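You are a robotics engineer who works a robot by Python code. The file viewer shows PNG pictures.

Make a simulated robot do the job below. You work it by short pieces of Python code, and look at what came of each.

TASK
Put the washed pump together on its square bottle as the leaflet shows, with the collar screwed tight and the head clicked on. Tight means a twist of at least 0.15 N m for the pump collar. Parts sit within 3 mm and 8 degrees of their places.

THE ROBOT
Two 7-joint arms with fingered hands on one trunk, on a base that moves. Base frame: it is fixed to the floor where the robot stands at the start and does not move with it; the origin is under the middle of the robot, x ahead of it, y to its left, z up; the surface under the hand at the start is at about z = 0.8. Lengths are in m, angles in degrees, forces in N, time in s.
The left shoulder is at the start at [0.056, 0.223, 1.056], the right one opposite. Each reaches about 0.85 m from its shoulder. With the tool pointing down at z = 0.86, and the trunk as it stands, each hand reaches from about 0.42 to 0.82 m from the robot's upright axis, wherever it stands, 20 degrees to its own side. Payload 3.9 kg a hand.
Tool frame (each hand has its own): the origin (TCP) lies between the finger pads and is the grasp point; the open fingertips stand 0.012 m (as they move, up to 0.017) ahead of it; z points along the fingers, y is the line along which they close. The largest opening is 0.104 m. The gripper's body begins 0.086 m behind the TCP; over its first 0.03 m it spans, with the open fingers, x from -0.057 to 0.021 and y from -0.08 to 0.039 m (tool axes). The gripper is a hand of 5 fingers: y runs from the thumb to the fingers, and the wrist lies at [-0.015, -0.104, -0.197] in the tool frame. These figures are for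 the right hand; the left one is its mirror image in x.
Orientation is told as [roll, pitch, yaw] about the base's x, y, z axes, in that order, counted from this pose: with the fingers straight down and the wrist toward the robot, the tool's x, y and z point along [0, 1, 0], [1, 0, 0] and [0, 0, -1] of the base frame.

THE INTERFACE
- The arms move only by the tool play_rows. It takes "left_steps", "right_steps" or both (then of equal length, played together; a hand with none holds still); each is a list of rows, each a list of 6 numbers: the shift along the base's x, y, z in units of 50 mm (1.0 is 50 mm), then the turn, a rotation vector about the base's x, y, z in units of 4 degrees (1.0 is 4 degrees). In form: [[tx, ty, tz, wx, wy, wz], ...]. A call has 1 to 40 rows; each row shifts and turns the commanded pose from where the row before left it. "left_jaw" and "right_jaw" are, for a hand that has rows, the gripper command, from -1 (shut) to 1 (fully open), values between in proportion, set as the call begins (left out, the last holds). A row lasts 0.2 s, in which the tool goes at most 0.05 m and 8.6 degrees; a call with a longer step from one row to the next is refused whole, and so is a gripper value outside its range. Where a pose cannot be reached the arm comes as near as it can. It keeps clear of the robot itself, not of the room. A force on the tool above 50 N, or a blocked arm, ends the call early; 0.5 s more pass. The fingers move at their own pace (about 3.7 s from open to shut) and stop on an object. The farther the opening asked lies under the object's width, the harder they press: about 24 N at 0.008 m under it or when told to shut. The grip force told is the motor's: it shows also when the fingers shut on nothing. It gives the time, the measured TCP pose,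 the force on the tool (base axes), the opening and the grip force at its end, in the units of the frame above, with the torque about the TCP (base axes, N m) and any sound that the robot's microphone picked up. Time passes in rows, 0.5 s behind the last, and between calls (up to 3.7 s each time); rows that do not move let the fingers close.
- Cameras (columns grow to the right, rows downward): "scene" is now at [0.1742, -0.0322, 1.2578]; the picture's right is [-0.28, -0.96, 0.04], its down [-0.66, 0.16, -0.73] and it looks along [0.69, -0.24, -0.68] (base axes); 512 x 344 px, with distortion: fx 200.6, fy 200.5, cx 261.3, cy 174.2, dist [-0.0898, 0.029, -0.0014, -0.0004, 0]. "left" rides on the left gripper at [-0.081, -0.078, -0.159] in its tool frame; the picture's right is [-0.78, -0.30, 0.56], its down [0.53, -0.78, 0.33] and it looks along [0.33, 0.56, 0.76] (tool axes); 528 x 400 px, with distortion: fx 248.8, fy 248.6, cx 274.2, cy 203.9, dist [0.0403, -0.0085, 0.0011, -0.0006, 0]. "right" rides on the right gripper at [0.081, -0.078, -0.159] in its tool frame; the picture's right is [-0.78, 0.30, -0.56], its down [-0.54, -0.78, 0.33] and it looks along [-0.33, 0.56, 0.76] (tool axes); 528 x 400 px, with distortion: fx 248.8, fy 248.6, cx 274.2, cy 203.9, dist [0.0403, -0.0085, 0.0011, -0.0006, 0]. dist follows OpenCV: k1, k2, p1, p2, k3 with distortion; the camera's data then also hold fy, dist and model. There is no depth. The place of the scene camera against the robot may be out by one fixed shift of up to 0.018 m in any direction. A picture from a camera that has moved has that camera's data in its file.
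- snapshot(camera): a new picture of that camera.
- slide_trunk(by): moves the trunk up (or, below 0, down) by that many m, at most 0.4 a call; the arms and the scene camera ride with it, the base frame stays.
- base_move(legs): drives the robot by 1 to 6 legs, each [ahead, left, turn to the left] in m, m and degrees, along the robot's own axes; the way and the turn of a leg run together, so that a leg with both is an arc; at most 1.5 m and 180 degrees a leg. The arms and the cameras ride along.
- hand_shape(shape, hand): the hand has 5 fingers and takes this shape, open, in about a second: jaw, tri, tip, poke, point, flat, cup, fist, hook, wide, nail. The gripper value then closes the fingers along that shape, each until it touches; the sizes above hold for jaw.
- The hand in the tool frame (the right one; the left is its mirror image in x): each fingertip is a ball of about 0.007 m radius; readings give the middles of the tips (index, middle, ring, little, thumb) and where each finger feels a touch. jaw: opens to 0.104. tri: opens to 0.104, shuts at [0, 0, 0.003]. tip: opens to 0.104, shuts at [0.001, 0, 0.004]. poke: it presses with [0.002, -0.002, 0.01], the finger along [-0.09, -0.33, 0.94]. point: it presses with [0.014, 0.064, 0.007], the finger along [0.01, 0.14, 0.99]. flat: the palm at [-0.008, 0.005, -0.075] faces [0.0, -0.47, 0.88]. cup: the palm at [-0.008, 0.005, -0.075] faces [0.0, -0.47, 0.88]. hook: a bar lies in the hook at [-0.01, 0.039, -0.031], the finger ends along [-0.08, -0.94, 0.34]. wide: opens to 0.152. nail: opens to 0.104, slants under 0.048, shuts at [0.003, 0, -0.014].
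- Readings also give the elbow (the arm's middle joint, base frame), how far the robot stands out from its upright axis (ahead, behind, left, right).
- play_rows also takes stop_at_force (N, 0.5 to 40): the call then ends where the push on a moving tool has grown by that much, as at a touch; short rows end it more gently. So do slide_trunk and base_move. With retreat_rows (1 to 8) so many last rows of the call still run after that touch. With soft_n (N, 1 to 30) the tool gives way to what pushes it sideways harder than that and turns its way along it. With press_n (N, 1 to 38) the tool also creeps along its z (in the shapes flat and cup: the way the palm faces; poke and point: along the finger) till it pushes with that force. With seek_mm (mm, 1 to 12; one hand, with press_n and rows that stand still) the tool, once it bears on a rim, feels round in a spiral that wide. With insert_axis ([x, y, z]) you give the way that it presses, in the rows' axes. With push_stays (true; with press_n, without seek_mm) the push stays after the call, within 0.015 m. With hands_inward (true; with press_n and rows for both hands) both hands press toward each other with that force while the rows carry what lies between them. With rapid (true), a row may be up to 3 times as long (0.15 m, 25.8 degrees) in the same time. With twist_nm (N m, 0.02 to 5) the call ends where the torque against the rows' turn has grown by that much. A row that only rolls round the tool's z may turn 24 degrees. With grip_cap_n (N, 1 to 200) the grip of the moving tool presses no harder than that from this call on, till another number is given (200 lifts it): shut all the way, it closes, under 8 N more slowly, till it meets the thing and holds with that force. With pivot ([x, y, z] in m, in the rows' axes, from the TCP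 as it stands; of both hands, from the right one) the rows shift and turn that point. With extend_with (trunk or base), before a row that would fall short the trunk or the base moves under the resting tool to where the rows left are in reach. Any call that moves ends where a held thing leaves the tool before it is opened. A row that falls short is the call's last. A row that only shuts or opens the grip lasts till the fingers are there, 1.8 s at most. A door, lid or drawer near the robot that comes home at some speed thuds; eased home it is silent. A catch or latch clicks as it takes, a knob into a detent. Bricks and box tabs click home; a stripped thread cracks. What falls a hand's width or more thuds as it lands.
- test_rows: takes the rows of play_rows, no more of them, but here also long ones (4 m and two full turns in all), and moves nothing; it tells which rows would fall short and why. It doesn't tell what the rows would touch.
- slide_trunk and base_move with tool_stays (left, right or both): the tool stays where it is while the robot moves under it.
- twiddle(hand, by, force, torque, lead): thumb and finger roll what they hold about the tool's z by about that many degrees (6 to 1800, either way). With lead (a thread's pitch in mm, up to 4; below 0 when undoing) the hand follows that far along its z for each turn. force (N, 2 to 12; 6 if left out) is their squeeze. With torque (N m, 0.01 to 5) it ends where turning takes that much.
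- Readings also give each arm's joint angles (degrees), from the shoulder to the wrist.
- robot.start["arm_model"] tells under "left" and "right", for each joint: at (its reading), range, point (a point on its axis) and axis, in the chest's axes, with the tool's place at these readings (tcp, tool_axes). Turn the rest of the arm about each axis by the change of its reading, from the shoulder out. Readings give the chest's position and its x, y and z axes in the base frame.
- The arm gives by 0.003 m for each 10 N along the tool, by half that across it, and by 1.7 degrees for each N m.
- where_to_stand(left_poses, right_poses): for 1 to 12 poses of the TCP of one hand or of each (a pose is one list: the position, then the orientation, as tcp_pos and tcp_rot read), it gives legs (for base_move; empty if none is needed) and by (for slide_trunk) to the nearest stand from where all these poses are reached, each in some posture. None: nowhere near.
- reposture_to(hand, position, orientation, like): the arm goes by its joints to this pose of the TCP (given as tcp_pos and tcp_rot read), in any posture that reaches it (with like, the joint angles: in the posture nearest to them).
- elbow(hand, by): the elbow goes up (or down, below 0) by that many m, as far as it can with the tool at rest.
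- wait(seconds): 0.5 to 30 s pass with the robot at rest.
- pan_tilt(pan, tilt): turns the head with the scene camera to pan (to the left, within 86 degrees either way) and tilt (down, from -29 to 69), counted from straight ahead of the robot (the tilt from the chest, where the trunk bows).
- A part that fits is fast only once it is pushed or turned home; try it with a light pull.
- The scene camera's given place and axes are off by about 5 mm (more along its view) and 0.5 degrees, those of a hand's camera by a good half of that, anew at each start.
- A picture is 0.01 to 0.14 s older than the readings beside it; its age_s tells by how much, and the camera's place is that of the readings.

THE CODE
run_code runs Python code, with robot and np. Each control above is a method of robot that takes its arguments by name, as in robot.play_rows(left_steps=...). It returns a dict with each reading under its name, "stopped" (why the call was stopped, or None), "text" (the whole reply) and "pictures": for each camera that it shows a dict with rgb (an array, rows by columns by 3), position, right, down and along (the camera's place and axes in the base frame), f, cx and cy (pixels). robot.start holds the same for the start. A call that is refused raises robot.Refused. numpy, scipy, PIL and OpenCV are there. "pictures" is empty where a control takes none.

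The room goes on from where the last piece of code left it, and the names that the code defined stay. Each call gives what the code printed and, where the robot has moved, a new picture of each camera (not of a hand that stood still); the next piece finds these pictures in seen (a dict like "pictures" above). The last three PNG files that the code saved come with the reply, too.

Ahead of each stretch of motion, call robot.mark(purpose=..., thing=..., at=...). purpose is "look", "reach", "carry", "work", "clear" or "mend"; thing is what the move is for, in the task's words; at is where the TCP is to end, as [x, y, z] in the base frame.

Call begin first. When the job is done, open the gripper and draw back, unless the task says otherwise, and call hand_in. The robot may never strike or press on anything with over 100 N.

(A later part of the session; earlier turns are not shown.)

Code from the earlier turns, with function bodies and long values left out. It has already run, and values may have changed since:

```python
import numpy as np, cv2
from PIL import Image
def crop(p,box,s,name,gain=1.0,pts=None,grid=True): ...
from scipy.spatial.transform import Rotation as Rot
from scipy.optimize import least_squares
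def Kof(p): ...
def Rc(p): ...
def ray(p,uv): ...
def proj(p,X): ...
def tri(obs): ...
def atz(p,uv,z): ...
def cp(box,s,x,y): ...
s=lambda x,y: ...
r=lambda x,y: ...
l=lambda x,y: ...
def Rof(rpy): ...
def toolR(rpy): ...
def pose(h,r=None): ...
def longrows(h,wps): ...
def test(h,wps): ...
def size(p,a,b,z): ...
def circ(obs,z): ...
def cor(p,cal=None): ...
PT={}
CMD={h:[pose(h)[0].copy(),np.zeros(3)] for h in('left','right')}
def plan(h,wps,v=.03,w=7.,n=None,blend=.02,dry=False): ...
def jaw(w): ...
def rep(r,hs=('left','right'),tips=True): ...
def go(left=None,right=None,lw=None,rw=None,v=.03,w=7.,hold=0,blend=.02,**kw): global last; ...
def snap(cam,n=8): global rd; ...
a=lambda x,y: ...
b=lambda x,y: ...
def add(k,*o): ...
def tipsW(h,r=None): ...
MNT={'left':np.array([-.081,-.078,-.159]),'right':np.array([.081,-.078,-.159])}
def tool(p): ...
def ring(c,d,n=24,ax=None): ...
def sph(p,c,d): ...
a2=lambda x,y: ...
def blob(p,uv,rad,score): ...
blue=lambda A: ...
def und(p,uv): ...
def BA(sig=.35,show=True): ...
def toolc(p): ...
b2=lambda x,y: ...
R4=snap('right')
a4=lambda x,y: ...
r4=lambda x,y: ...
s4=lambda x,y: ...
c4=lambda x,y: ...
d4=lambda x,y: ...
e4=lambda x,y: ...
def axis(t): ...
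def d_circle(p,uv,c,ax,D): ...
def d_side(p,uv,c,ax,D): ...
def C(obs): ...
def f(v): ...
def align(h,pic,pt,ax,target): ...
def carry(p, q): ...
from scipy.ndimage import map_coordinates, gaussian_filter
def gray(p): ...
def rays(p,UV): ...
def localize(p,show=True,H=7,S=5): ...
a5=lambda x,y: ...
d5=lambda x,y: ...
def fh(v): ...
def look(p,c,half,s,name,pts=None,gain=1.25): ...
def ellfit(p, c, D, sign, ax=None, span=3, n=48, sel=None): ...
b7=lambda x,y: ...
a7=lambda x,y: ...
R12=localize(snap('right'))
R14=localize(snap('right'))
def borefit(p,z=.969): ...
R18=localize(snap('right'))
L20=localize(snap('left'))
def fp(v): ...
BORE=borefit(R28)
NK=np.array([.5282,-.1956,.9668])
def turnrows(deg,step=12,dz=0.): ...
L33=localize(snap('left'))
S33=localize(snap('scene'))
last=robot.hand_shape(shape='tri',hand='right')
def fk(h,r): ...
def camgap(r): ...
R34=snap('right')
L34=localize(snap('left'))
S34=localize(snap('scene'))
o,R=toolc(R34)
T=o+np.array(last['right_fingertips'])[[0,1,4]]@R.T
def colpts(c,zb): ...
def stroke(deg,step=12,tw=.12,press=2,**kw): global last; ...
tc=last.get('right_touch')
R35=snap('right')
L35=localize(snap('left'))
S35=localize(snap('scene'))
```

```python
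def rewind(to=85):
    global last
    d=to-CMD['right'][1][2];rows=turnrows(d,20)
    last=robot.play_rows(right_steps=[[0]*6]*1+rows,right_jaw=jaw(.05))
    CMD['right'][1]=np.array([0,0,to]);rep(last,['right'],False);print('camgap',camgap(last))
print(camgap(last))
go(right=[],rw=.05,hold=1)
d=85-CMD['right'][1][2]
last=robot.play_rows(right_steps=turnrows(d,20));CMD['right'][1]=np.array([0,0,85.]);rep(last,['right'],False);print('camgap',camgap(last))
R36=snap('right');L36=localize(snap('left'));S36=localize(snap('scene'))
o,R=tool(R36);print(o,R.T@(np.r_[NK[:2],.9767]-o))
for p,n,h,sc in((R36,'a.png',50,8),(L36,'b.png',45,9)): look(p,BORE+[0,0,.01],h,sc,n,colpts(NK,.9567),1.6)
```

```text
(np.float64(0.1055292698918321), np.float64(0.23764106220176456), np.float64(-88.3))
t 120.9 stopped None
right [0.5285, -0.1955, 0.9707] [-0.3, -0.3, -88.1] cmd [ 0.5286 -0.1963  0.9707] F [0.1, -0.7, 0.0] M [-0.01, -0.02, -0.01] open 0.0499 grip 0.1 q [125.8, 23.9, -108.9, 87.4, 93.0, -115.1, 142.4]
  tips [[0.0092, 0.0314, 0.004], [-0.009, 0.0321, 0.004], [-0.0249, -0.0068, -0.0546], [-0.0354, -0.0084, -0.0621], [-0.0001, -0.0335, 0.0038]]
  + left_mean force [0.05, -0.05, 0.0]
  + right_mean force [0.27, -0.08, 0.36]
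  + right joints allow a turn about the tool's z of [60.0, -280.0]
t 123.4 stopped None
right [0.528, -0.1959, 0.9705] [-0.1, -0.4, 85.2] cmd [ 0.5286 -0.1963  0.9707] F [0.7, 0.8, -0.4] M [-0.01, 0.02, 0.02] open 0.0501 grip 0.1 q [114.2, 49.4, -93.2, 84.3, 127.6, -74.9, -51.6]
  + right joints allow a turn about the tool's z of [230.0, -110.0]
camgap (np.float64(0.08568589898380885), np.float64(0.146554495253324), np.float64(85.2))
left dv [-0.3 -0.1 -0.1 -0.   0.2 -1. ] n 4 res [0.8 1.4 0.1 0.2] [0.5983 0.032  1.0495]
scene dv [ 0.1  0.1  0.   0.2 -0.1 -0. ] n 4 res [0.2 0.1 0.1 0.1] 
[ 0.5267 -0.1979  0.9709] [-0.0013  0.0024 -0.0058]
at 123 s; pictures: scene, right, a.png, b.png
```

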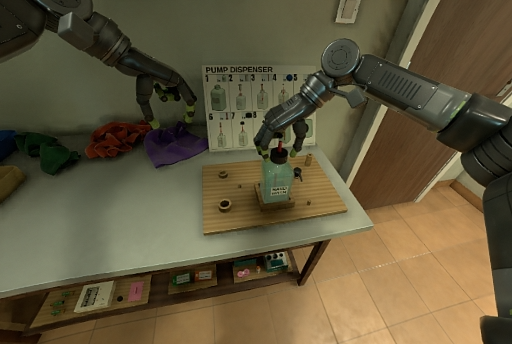

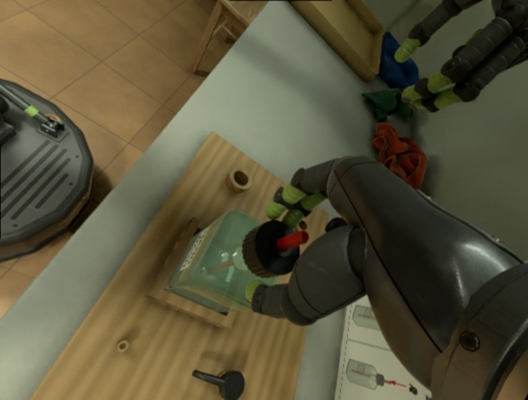

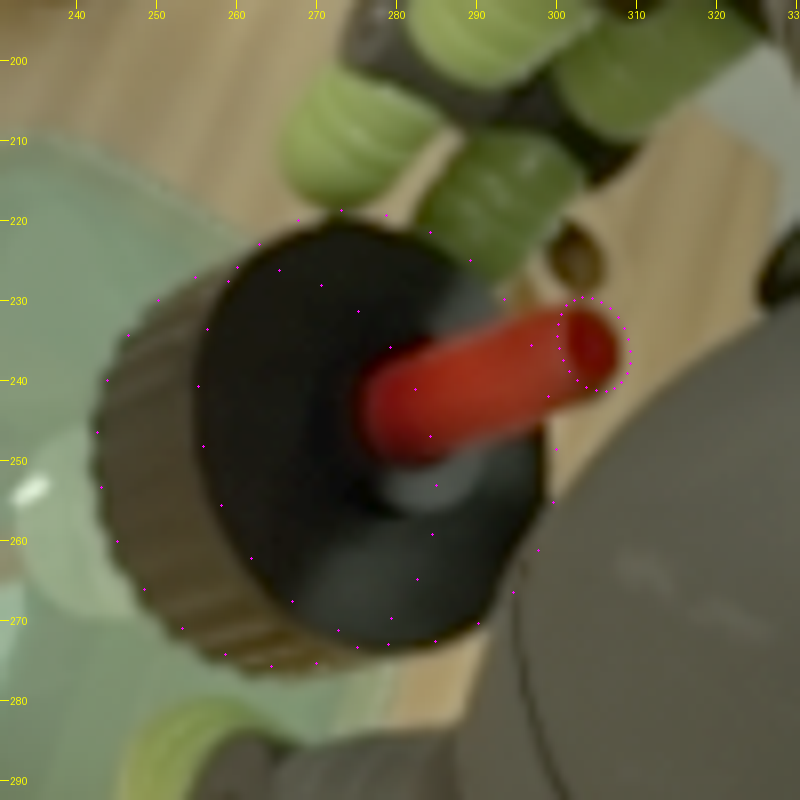

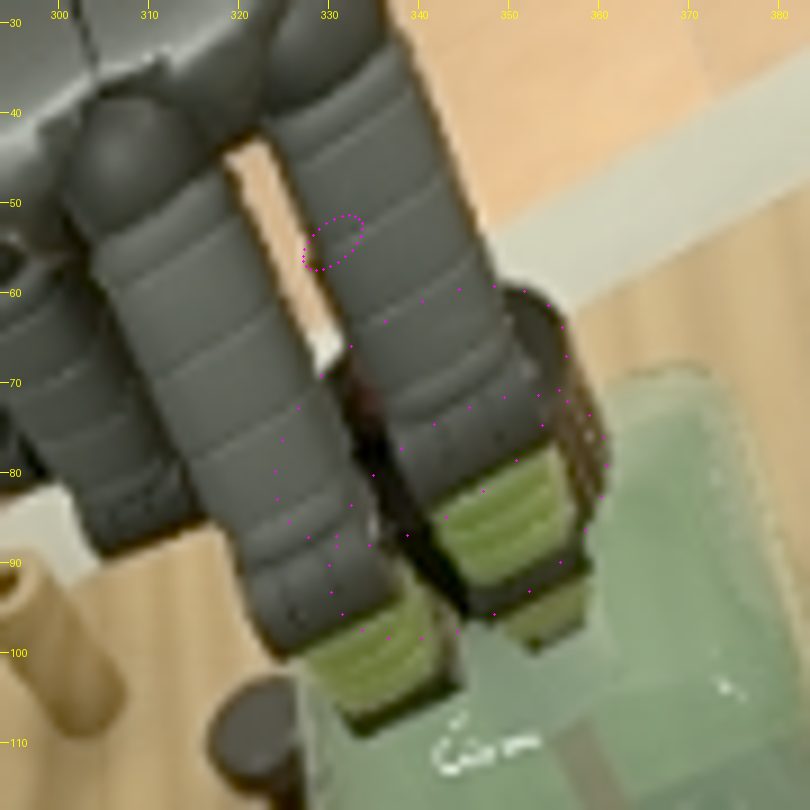

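```python
go(right=[CMD['right'][0]+R@[-.001,.0024,0]],rw=0,hold=3,grip_cap_n=9)
tc=last.get('right_touch');assert tc and tc[0] and tc[1] and tc[4]
stroke(-170,11)
R37=snap('right');L37=localize(snap('left'));S37=localize(snap('scene'))
print(tool(R37)[0])
for p,n,h,sc in((R37,'a.png',50,7),(S37,'c.png',25,14)): look(p,BORE+[0,0,.01],h,sc,n,colpts(NK,.9552),1.6)
```

```text
t 124.9 stopped None
right [0.5288, -0.1944, 0.9693] [-0.1, -0.3, 85.1] cmd [ 0.5298 -0.194   0.9707] F [-0.3, 0.4, 0.1] M [0.01, 0.04, 0.0] open 0.0351 grip 9.0 q [114.2, 48.9, -93.2, 83.8, 127.5, -74.9, -51.4]
  tips [[0.0092, 0.0246, 0.0039], [-0.0092, 0.0233, 0.0028], [-0.0245, -0.0064, -0.0602], [-0.0357, -0.0084, -0.0669], [-0.0002, -0.0265, 0.003]]
  + left_mean force [-0.01, 0.11, -0.5]
  + right_mean force [0.16, 0.03, 0.19]
  + right_touch [[0.008, 0.019, 0.0042], [-0.0081, 0.0185, 0.0028], None, None, [0.0007, -0.0212, 0.0029]]
  + right joints allow a turn about the tool's z of [230.0, -110.0]
t 128.8 stopped None
right [0.5291, -0.1969, 0.9703] [0.0, -0.3, -84.8] cmd [ 0.5291 -0.1969  0.9703] F [-2.2, -0.7, 3.0] M [-0.04, 0.02, 0.04] open 0.0344 grip 8.6 q [123.7, 25.0, -105.8, 88.9, 89.3, -115.9, 140.2]
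  tips [[0.0092, 0.0246, 0.0039], [-0.0082, 0.0231, 0.0039], [-0.0253, -0.0032, -0.066], [-0.0375, -0.0049, -0.0712], [-0.0012, -0.0262, 0.0034]]
  + left_mean force [-0.08, -0.37, -0.38]
  + right_mean force [-1.7, 0.0, 1.97]
  + right_touch [[0.0074, 0.0188, 0.004], [-0.0083, 0.0184, 0.0038], None, None, [-0.0003, -0.021, 0.0039]]
  + right joints allow a turn about the tool's z of [60.0, -280.0]
left dv [-0.  -0.5 -0.3 -0.1  0.  -0.1] n 4 res [1.4 1.3 0.2 0.1] [0.5977 0.0331 1.0498]
scene dv [-0.   0.  -0.   0.1 -0.  -0. ] n 2 res [0.1 0.1] 
[ 0.5294 -0.1956  0.9698]
at 129 s; pictures: scene, right, a.png, c.png
```

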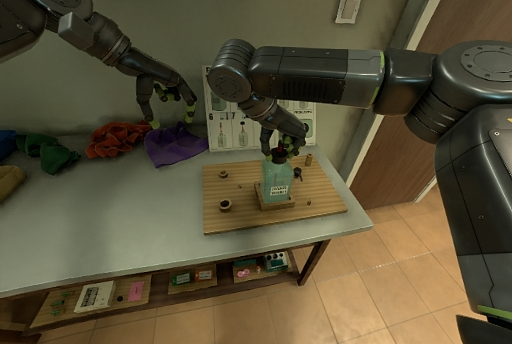

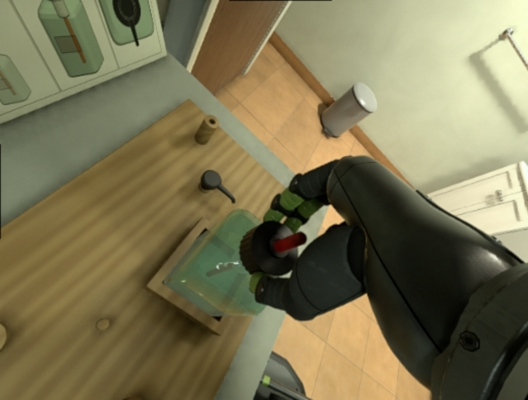

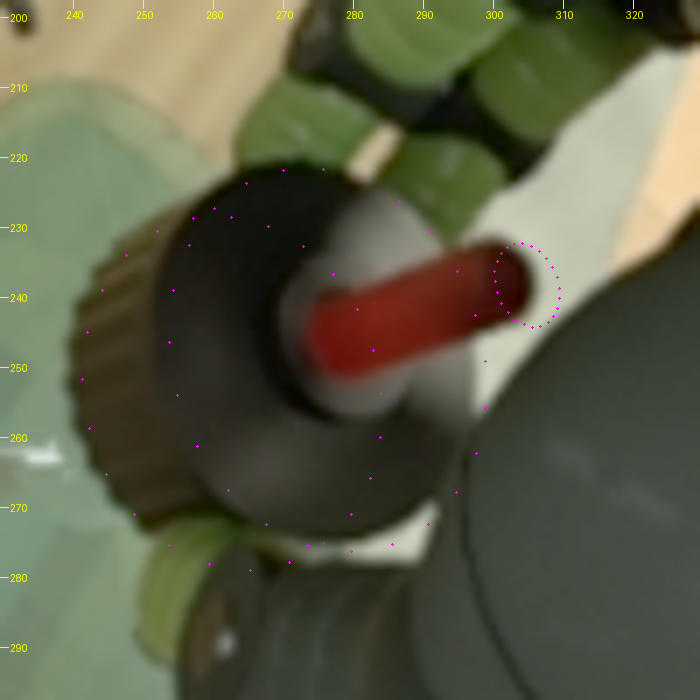

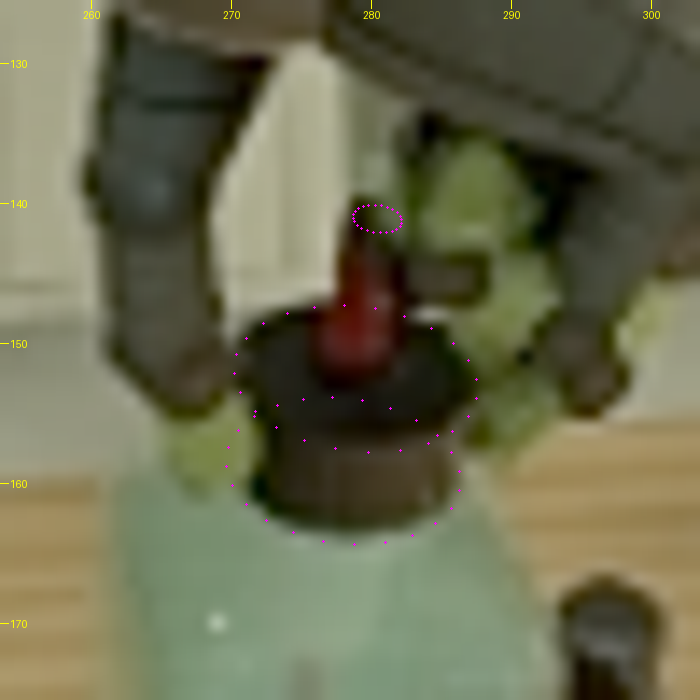

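```python
def shift(p,q,box):
    x0,y0,x1,y1=box;G=np.mgrid[y0:y1,x0:x1].astype(float);T=gray(q)[y0:y1,x0:x1];T=(T-T.mean())/T.std()
    def f(v):
        A=map_coordinates(gray(p),[G[0]+v[1],G[1]+v[0]],order=3);return ((A-A.mean())/A.std()-T).ravel().astype(float)
    best=min(((f([a,b])**2).sum(),a,b) for a in range(-3,4) for b in range(-3,5))
    so=least_squares(f,np.array(best[1:],float)+.01,jac=lambda v:np.array([(f(v+d)-f(v-d))/.2 for d in np.eye(2)*.1]).T);return so.x.round(2),round(float((so.fun**2).mean()),3)
for nm,p in(('34',L34),('35',L35),('36',L36),('37',L37)):
    print(nm,'bottle',shift(p,L33,(363,63,382,82)),'collar',shift(p,L33,(349,54,361,66)),p['rd']['chest position'])
ims=[]
for p in(L33,L35,L36,L37):
    crop(p,(315,45,385,115),8,'x.jpg',1.6);ims.append(np.array(Image.open('x.jpg')))
Image.fromarray(np.vstack([np.hstack(ims[:2]),np.hstack(ims[2:])])).save('a.png')
ims=[]
for p in(S33,S35,S36,S37):
    crop(p,(255,132,305,200),8,'x.jpg',1.6);ims.append(np.array(Image.open('x.jpg')))
    print('label',shift(p,S33,(267,182,291,198)),'collar',shift(p,S33,(272,159,286,167)))
Image.fromarray(np.hstack(ims)).save('b.png')
```

```text
34 bottle (array([-0.47,  4.39]), 0.854) collar (array([-1.3 ,  0.12]), 0.482) [0.0208, -0.0001, 1.062]
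35 bottle (array([-0.47, -0.5 ]), 0.095) collar (array([-0.06,  1.19]), 0.034) [0.0204, 0.0001, 1.062]
36 bottle (array([-0.54, -0.33]), 0.085) collar (array([-0.17,  1.51]), 0.036) [0.0176, -0.0012, 1.0642]
37 bottle (array([-1.3 ,  0.06]), 0.086) collar (array([-1.6 ,  3.16]), 0.043) [0.0183, -0.0002, 1.0647]
label (array([0., 0.]), 0.0) collar (array([ 0., -0.]), 0.0)
label (array([ 0.49, -0.93]), 0.318) collar (array([ 0.67, -0.35]), 0.047)
label (array([0.07, 0.22]), 0.289) collar (array([0.33, 1.18]), 0.072)
label (array([-0.14, -0.22]), 0.298) collar (array([-0.26,  1.  ]), 0.045)
at 129 s; pictures: a.png, b.png
```

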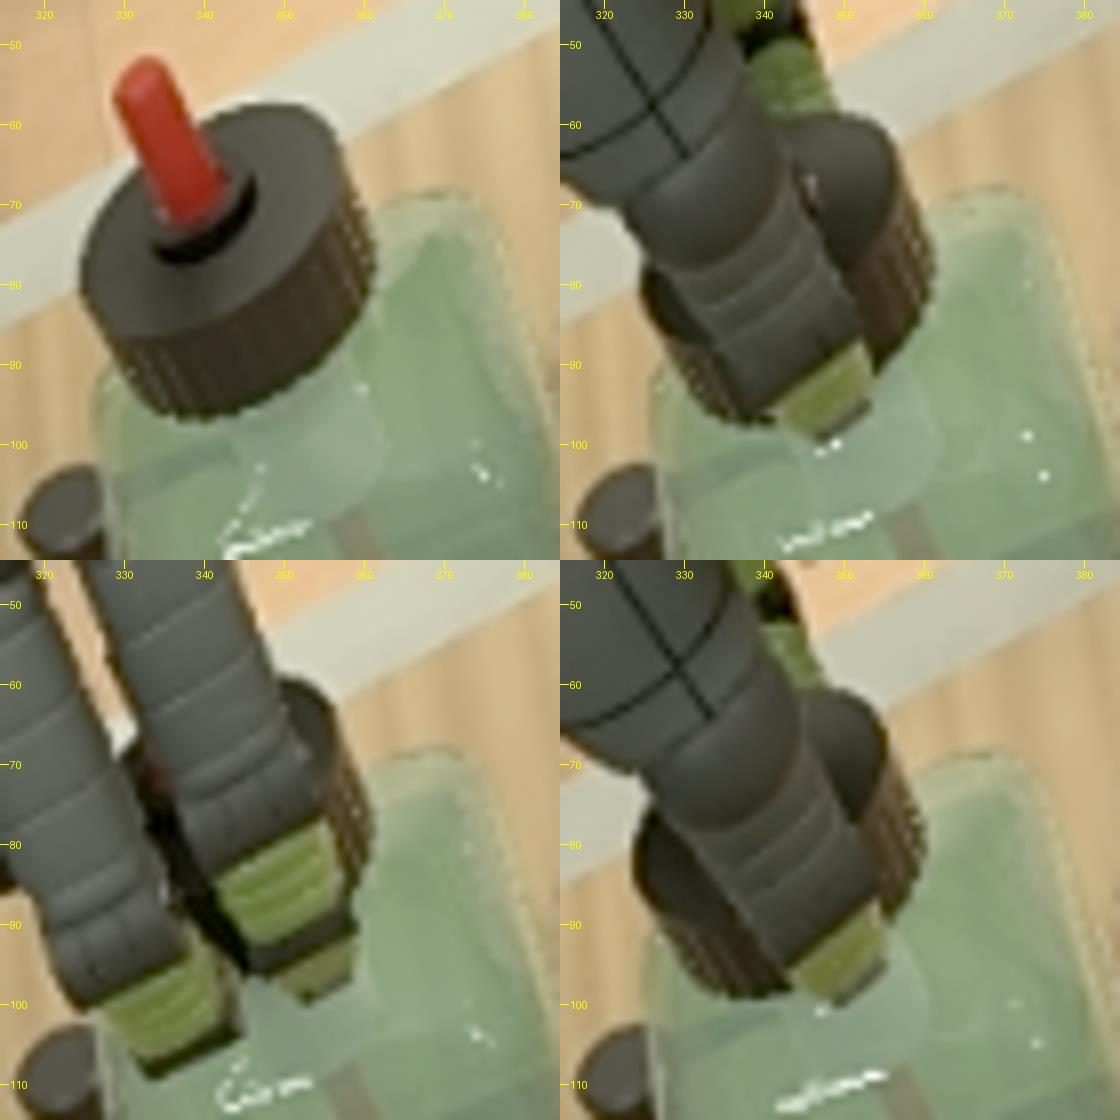

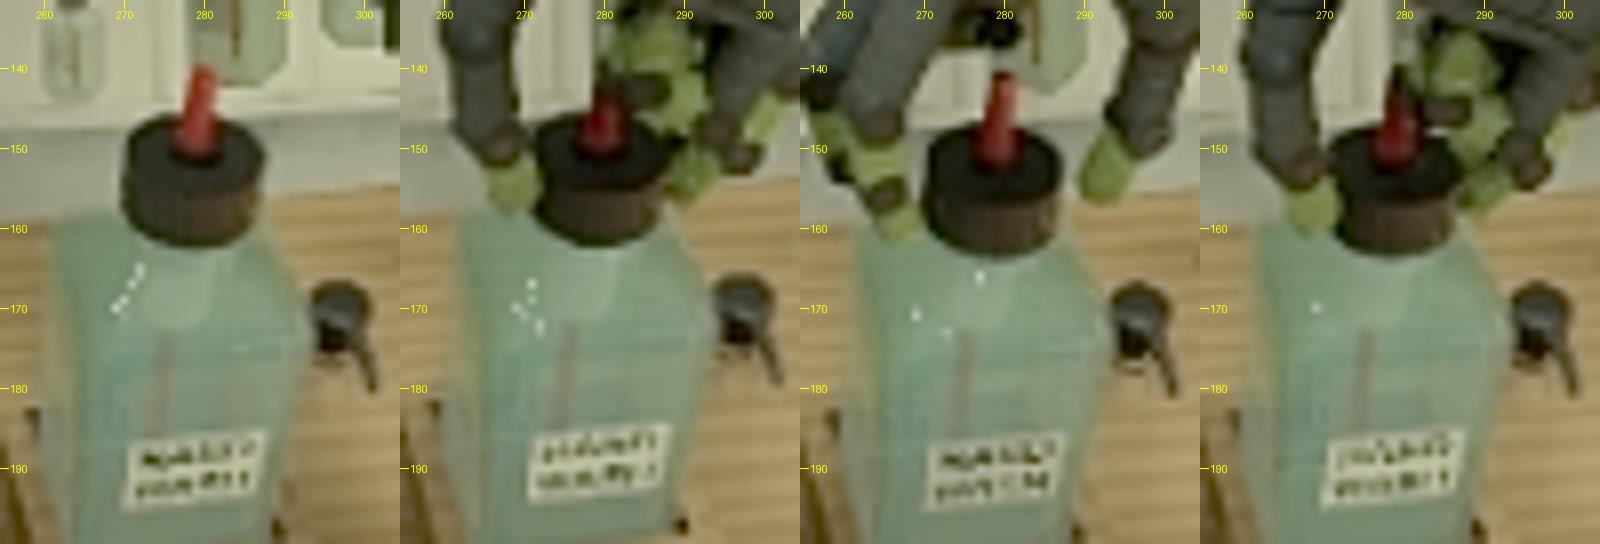

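```python
def regrip(z,to=85,cap=9):
    global last
    go(right=[],rw=.05,hold=1)
    p,e=pose('right');d=to-e[2];rows=np.array(turnrows(d,20));sh=np.r_[NK[:2]+[.0012,.0012],z]-p
    rows[:,:3]=np.outer(rows[:,5]/rows[:,5].sum(),sh/.05)
    last=robot.play_rows(right_steps=rows.tolist());CMD['right']=list(pose('right'))
    Rr=snap('right',2);o,R=tool(Rr);o=(o+pose('right')[0])/2;er=np.r_[NK[:2],z]-o;print('err',er,'camgap',camgap(last)[0]);er[2]=0
    go(right=[CMD['right'][0]+er] if np.linalg.norm(er)>.0012 else [],rw=0,hold=3,grip_cap_n=cap)
    tc=last.get('right_touch');assert tc and tc[0] and tc[1] and tc[4]
regrip(.969)
stroke(-165,11)
R38=snap('right');L38=snap('left');S38=snap('scene')
print('bottle',shift(L38,L33,(363,63,382,82)),'collar',shift(L38,L37,(349,57,361,68)))
look(R38,BORE+[0,0,.01],50,7,'a.png',None,1.6);crop(L38,(315,45,385,115),8,'b.png',1.6)
```

```text
t 130.4 stopped None
right [0.5309, -0.1959, 0.9671] [0.0, -0.3, -84.6] cmd [ 0.5291 -0.1969  0.9703] F [0.5, -0.2, 0.2] M [0.05, -0.01, -0.03] open 0.0501 grip 0.1 q [123.6, 25.1, -105.8, 89.0, 89.2, -115.8, 140.2]
  tips [[0.0088, 0.0316, 0.0037], [-0.0086, 0.0324, 0.0041], [-0.025, -0.0068, -0.0582], [-0.0363, -0.0068, -0.0633], [0.0, -0.0327, 0.0032]]
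  + left_mean force [-0.11, 0.21, 0.06]
  + right_mean force [-0.6, -0.2, 0.77]
  + right joints allow a turn about the tool's z of [60.0, -280.0]
err [ 0.0015 -0.0006 -0.0015] camgap 0.08580121874648222
t 134.1 stopped None
right [0.5283, -0.1958, 0.9692] [0.2, -0.1, 84.9] cmd [ 0.5285 -0.1954  0.9699] F [-0.7, 0.5, 0.2] M [-0.03, -0.05, -0.02] open 0.0363 grip 6.4 q [112.8, 49.0, -90.5, 84.0, 126.0, -76.1, -50.1]
  tips [[0.0089, 0.0258, 0.0041], [-0.0091, 0.025, 0.0045], [-0.0253, -0.0068, -0.0596], [-0.0355, -0.0072, -0.0653], [-0.0001, -0.0257, 0.0028]]
  + left_mean force [0.06, 0.05, 0.0]
  + right_mean force [-0.01, 0.65, 0.2]
  + right_touch [[0.0069, 0.0196, 0.004], [-0.0077, 0.0201, 0.0041], None, None, [-0.001, -0.0199, 0.0027]]
  + right joints allow a turn about the tool's z of [230.0, -110.0]
t 137.9 stopped None
right [0.5287, -0.1955, 0.967] [-0.1, -0.2, -80.2] cmd [ 0.5287 -0.1955  0.967 ] F [-1.3, 2.5, 2.1] M [0.02, 0.02, 0.01] open 0.0348 grip 8.7 q [122.2, 26.7, -102.7, 91.4, 86.0, -116.5, 136.8]
  tips [[0.0085, 0.0243, 0.0037], [-0.0092, 0.0233, 0.0038], [-0.0258, -0.0029, -0.0655], [-0.0368, -0.0052, -0.0697], [-0.001, -0.0255, 0.0031]]
  + left_mean force [0.42, -0.11, 0.28]
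  + right_mean force [-1.33, 0.88, 2.09]
  + right_touch [[0.0073, 0.0187, 0.0039], [-0.0052, 0.0188, 0.0048], None, None, [-0.0004, -0.0208, 0.0027]]
  + right joints allow a turn about the tool's z of [60.0, -270.0]
bottle (array([-0.42, -0.25]), 0.067) collar (array([2.05, 0.46]), 0.018)
at 138 s; pictures: scene, right, a.png, b.png
```

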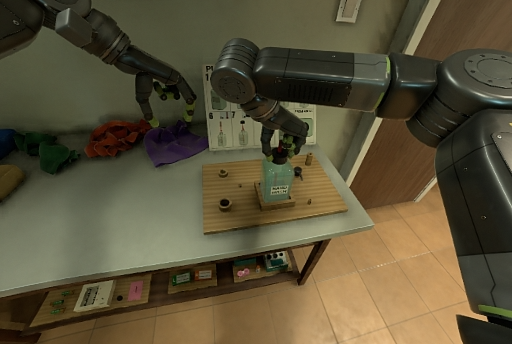

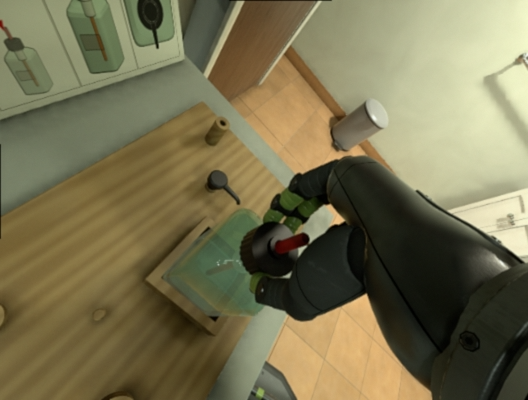

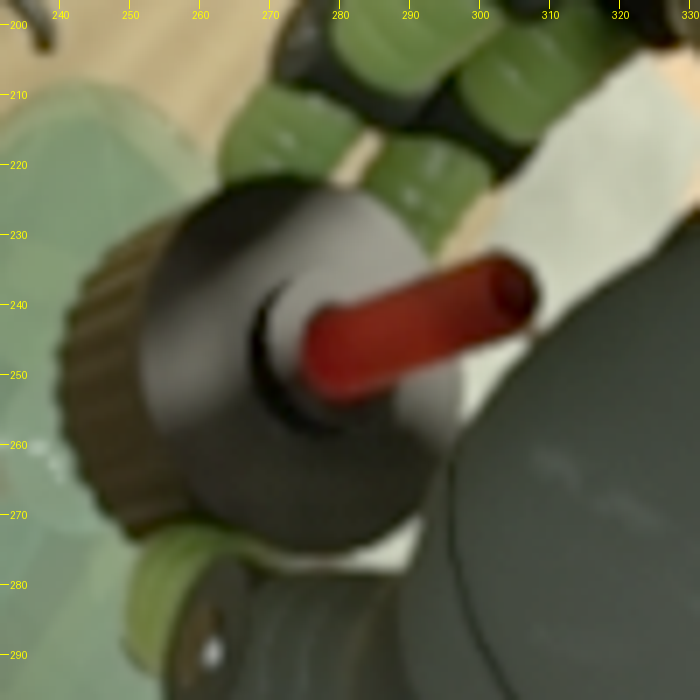

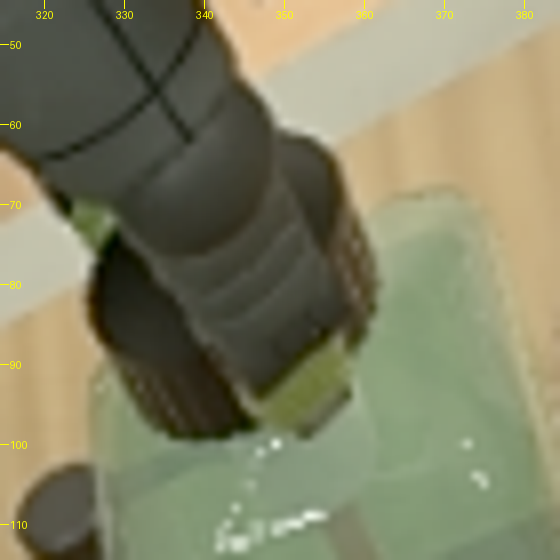

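```python
regrip(.9675)
stroke(-160,8,tw=.12)
R39=snap('right');L39=snap('left');S39=snap('scene')
print('bottle',shift(L39,L33,(363,63,382,82)),'collar',shift(L39,L38,(351,58,363,69)))
look(R39,BORE+[0,0,.01],50,7,'a.png',None,1.6);crop(L39,(315,45,385,115),8,'b.png',1.6)
```

```text
t 139.5 stopped None
right [0.5289, -0.1959, 0.9665] [-0.1, -0.2, -80.1] cmd [ 0.5287 -0.1955  0.967 ] F [-0.7, 0.8, -0.1] M [0.03, -0.01, -0.01] open 0.0494 grip 0.1 q [123.8, 26.4, -104.8, 91.5, 87.4, -115.0, 136.9]
  tips [[0.0095, 0.0313, 0.0032], [-0.0093, 0.0316, 0.0041], [-0.0249, -0.0058, -0.0578], [-0.0371, -0.0076, -0.0635], [0.0005, -0.0331, 0.0031]]
  + left_mean force [-0.07, 0.11, -0.1]
  + right_mean force [-0.49, 0.56, 0.84]
  + right joints allow a turn about the tool's z of [60.0, -270.0]
err [-0.0016 -0.0011 -0.0013] camgap 0.08636213092017803
t 143.2 stopped None
right [0.5287, -0.1955, 0.9672] [0.0, -0.3, 84.7] cmd [ 0.5283 -0.1955  0.9695] F [1.0, 0.6, 0.4] M [-0.01, -0.01, -0.02] open 0.0345 grip 8.7 q [112.5, 49.3, -90.4, 84.2, 125.9, -75.8, -50.0]
  tips [[0.009, 0.0256, 0.0037], [-0.0086, 0.0249, 0.0038], [-0.0251, -0.0066, -0.0591], [-0.0359, -0.0079, -0.0648], [-0.0002, -0.0248, 0.0037]]
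  + left_mean force [0.1, -0.21, 0.38]
  + right_mean force [0.14, 0.66, 0.12]
  + right_touch [[0.0085, 0.0198, 0.004], [-0.0065, 0.0204, 0.0041], None, None, [-0.0001, -0.0204, 0.0031]]
  + right joints allow a turn about the tool's z of [230.0, -110.0]
t 146.4 stopped stopped in row 14 (right hand): the torque grew by the amount asked; the commanded pose is now the measured one
right [0.5284, -0.1961, 0.9666] [0.2, 0.2, -8.6] cmd [ 0.5284 -0.1961  0.9666] F [-1.1, 1.4, 0.8] M [0.02, 0.0, 0.11] open 0.0343 grip 8.6 q [124.6, 48.5, -101.0, 113.0, 73.1, -80.0, 74.5]
  tips [[0.0103, 0.024, 0.0039], [-0.0074, 0.0238, 0.0037], [-0.0249, -0.0033, -0.0655], [-0.0362, -0.0058, -0.0713], [-0.0001, -0.0259, 0.0032]]
  + right_touch [[0.0081, 0.0191, 0.004], [-0.0074, 0.018, 0.0042], None, None, [0.0008, -0.0209, 0.0035]]
  + right joints allow a turn about the tool's z of [130.0, -200.0]
  + stopped in row 14 (right hand) the torque grew by the amount asked; the commanded pose is now the measured one
bottle (array([0.62, 6.33]), 1.498) collar (array([-2.73,  0.62]), 0.556)
at 146 s; pictures: scene, right, a.png, b.png
```

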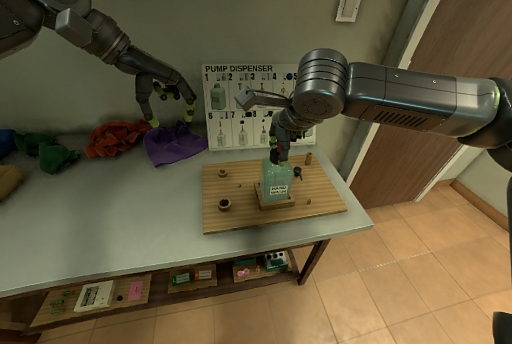

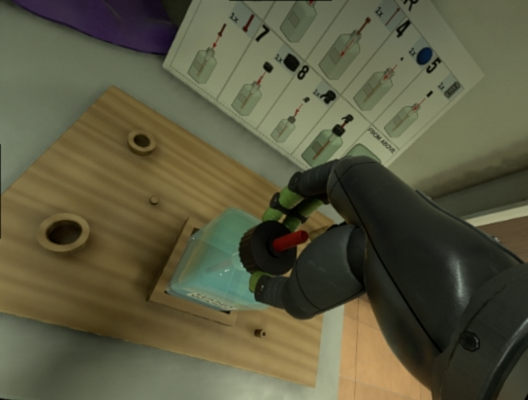

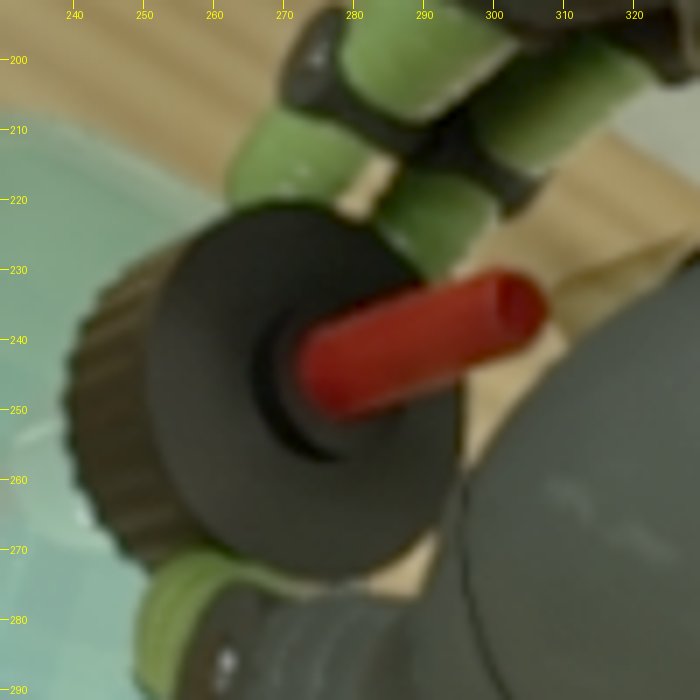

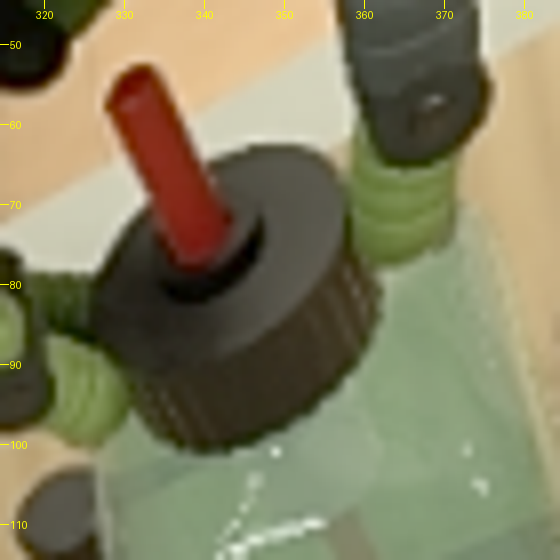

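```python
last=robot.play_rows(right_steps=[[0]*6]*2+[[0,0,0,0,0,-.5]]*14,twist_nm=.12,right_jaw=-1,grip_cap_n=15)
CMD['right']=list(pose('right'));rep(last,['right'])
last=robot.wait(seconds=.5);print(last['right_moment'],last['right_mean force'],last['right_grasp_force'])
```

```text
t 148.6 stopped stopped in row 7 (right hand): the torque grew by the amount asked; the commanded pose is now the measured one
right [0.5277, -0.1961, 0.966] [0.0, 0.0, -15.4] cmd [ 0.5277 -0.1961  0.966 ] F [-0.5, 1.5, 0.5] M [0.05, 0.01, 0.23] open 0.0337 grip 14.7 q [124.7, 46.4, -101.1, 112.8, 72.2, -84.4, 81.9]
  tips [[0.0103, 0.024, 0.0039], [-0.0093, 0.024, 0.004], [-0.0249, -0.0033, -0.0655], [-0.0362, -0.0058, -0.0713], [-0.0011, -0.0251, 0.0035]]
  + right_touch [[0.0082, 0.0205, 0.0042], [-0.0073, 0.0209, 0.0038], None, None, [-0.0022, -0.0193, 0.0031]]
  + right joints allow a turn about the tool's z of [130.0, -210.0]
  + stopped in row 7 (right hand) the torque grew by the amount asked; the commanded pose is now the measured one
[0.04, 0.0, 0.27] [-0.74, 0.57, 0.88] 14.8
at 149 s; pictures: scene, right
```

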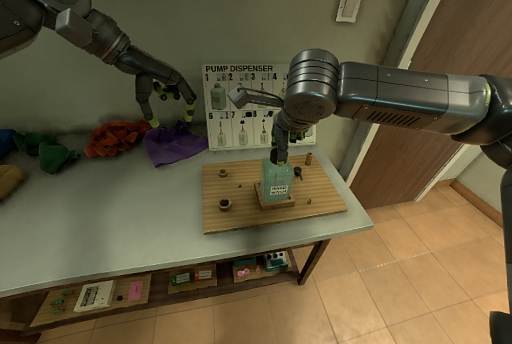

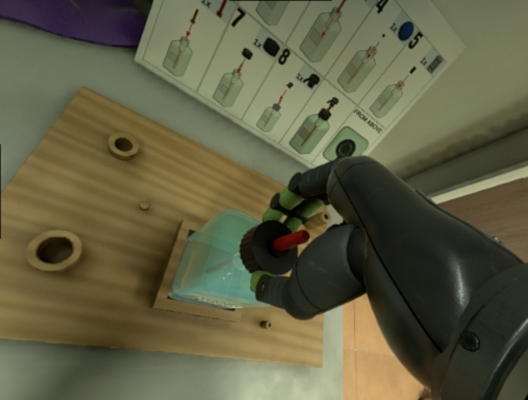

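```python
HD=PT['head top'].copy()
robot.mark(purpose='clear',thing='pump collar',at=[.528,-.196,1.035])
go(right=[],rw=.048,hold=1)
CMD['right']=list(pose('right'));p0,e0=CMD['right']
robot.mark(purpose='reach',thing='pump head',at=[.591,-.295,.845])
go(right=[([p0[0],p0[1],1.042],[0,0,5]),([*HD[:2],1.02],[0,0,50]),([*HD[:2],.93],[0,0,65])],rw=.042,blend=.018,hold=1)
R40=localize(snap('right'));L40=localize(snap('left'));S40=localize(snap('scene'));print(camgap(last))
def headpts(c): return np.vstack([ring(c,.025),ring(c-[0,0,.01],.026),ring(c-[0,0,.022],.014)])
look(L20,HD-[0.01,0,.01],55,9,'a.png',headpts(HD),1.6);look(R14,HD-[0.01,0,.01],30,12,'b.png',headpts(HD),1.6)
l40=look(L40,BORE+[0,0,.01],40,10,'c.png',colpts(NK,.9522),1.6)
```

```text
t 150.6 stopped None
right [0.5279, -0.1964, 0.9657] [0.0, -0.1, -15.9] cmd [ 0.5277 -0.1961  0.966 ] F [-0.8, -0.6, 0.1] M [0.0, -0.01, 0.03] open 0.0483 grip 0.0 q [124.7, 46.3, -101.2, 112.8, 72.2, -84.6, 82.3]
  tips [[0.009, 0.0312, 0.0037], [-0.0088, 0.0315, 0.003], [-0.0253, -0.007, -0.0562], [-0.0359, -0.0078, -0.0624], [0.0002, -0.032, 0.0033]]
  + left_mean force [-0.09, 0.18, 0.05]
  + right_mean force [-0.18, 0.12, 0.28]
  + right joints allow a turn about the tool's z of [130.0, -210.0]
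t 155.1 stopped None
right [0.5916, -0.2931, 0.9324] [0.1, -0.2, 65.0] cmd [ 0.5914 -0.2948  0.93  ] F [-1.8, -0.4, -0.8] M [0.03, -0.01, 0.04] open 0.0425 grip 0.0 q [104.7, 52.6, -84.8, 71.3, 117.0, -74.2, -47.6]
  tips [[0.0088, 0.0264, 0.0039], [-0.0089, 0.0278, 0.0038], [-0.024, -0.0071, -0.0556], [-0.0371, -0.0086, -0.0621], [0.0, -0.0294, 0.0023]]
  + right joints allow a turn about the tool's z of [200.0, -50.0]
right dv [-0.4 -1.   0.   0.4 -1.2  3. ] n 7 res [0.4 0.6 0.4 0.5 0.1 0.3 3.1] [ 0.591  -0.2943  0.9325]
left dv [ 0.3  0.1  0.3 -0.7 -0.  -0.6] n 4 res [0.7 1.5 0.1 0.1] [0.5987 0.0316 1.0495]
scene dv [-0.  -0.2  0.  -0.2  0.  -0.2] n 5 res [0.1 0.  0.  0.  0. ] 
(np.float64(0.08905922770370438), np.float64(0.1499321847532525), np.float64(65.0))
at 155 s; pictures: scene, right, a.png, b.png, c.png
```

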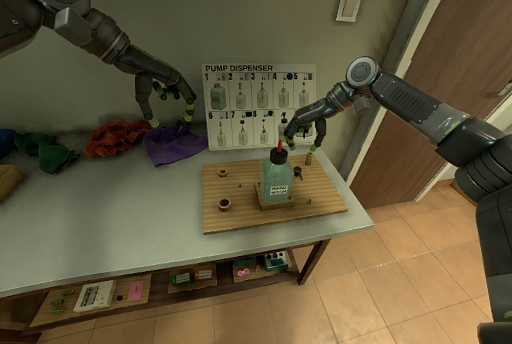

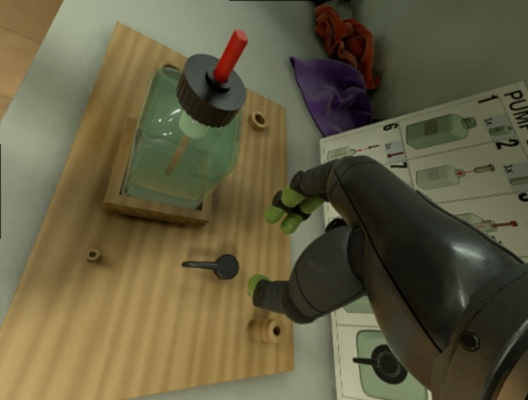

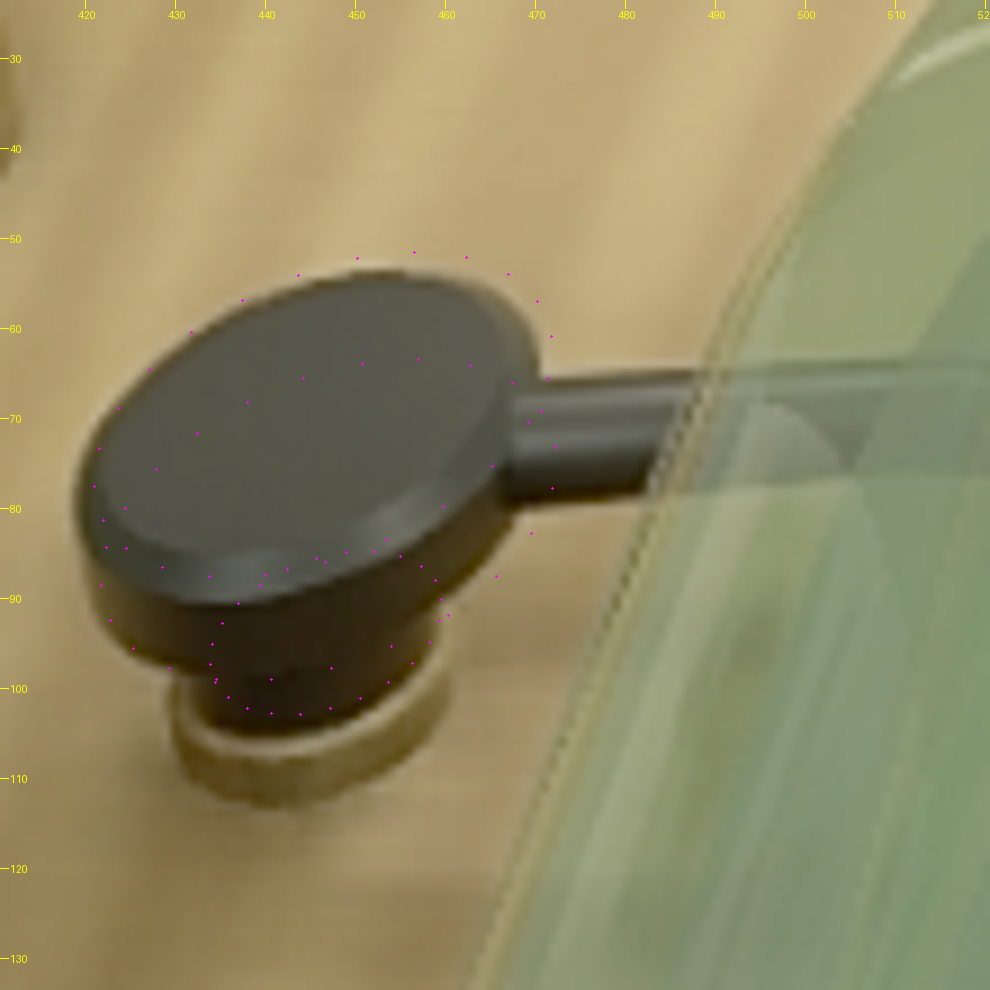

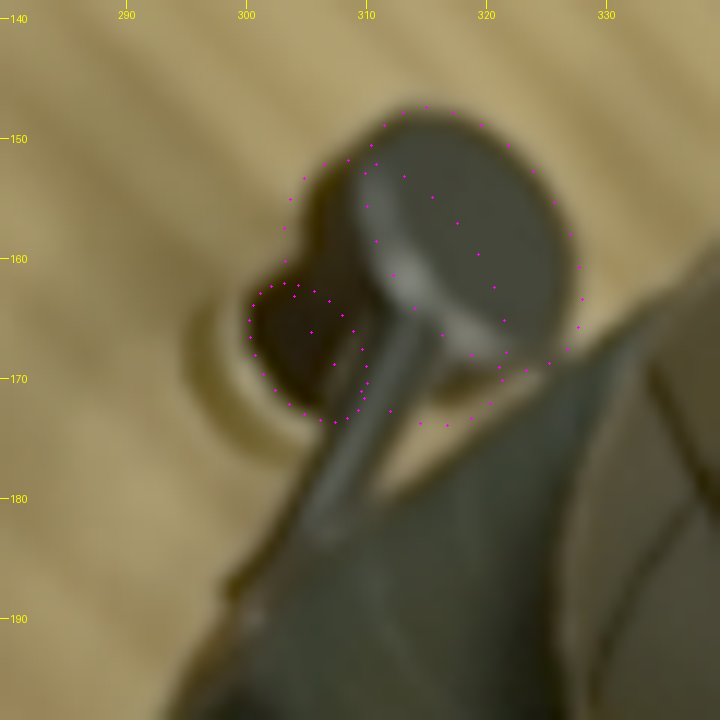

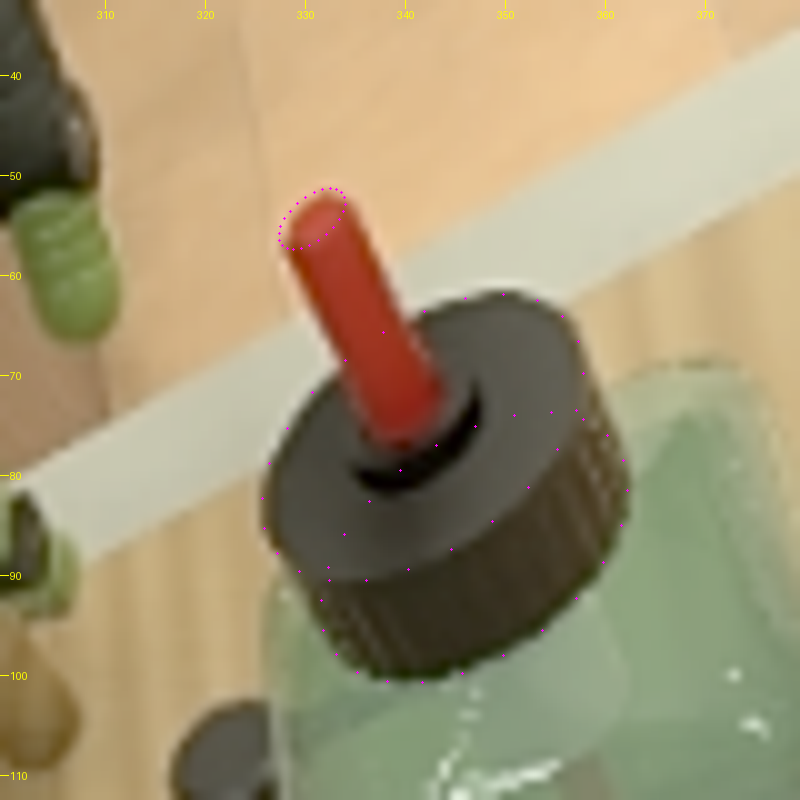

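```python
r40=look(R40,BORE+[0,0,.012],58,8,'a.png',colpts(NK,.9522),1.5)
def ortho(p,c,half,z,name,res=.0002,gain=1.4):
    n=int(2*half/res);g=(np.arange(n)-n/2+.5)*res;X,Y=np.meshgrid(c[0]-g,c[1]-g,indexing='ij');uv=proj(cor(p),np.c_[X.ravel(),Y.ravel(),np.full(n*n,z)]).astype(np.float32).reshape(n,n,2)
    im=cv2.remap(p['rgb'],uv[...,0],uv[...,1],cv2.INTER_CUBIC);Image.fromarray((255*(im/255.)**(1/gain)).astype(np.uint8)).save(name)
    return lambda x,y:np.array([c[0]-(y-n/2)*res,c[1]-(x-n/2)*res,z])
oo=ortho(R40,[.54,-.235],.09,.840,'b.png')
R41=R39;ortho(R39,[.528,-.196],.065,.897,'c.png');
```

```text
at 155 s; pictures: a.png, b.png, c.png
```

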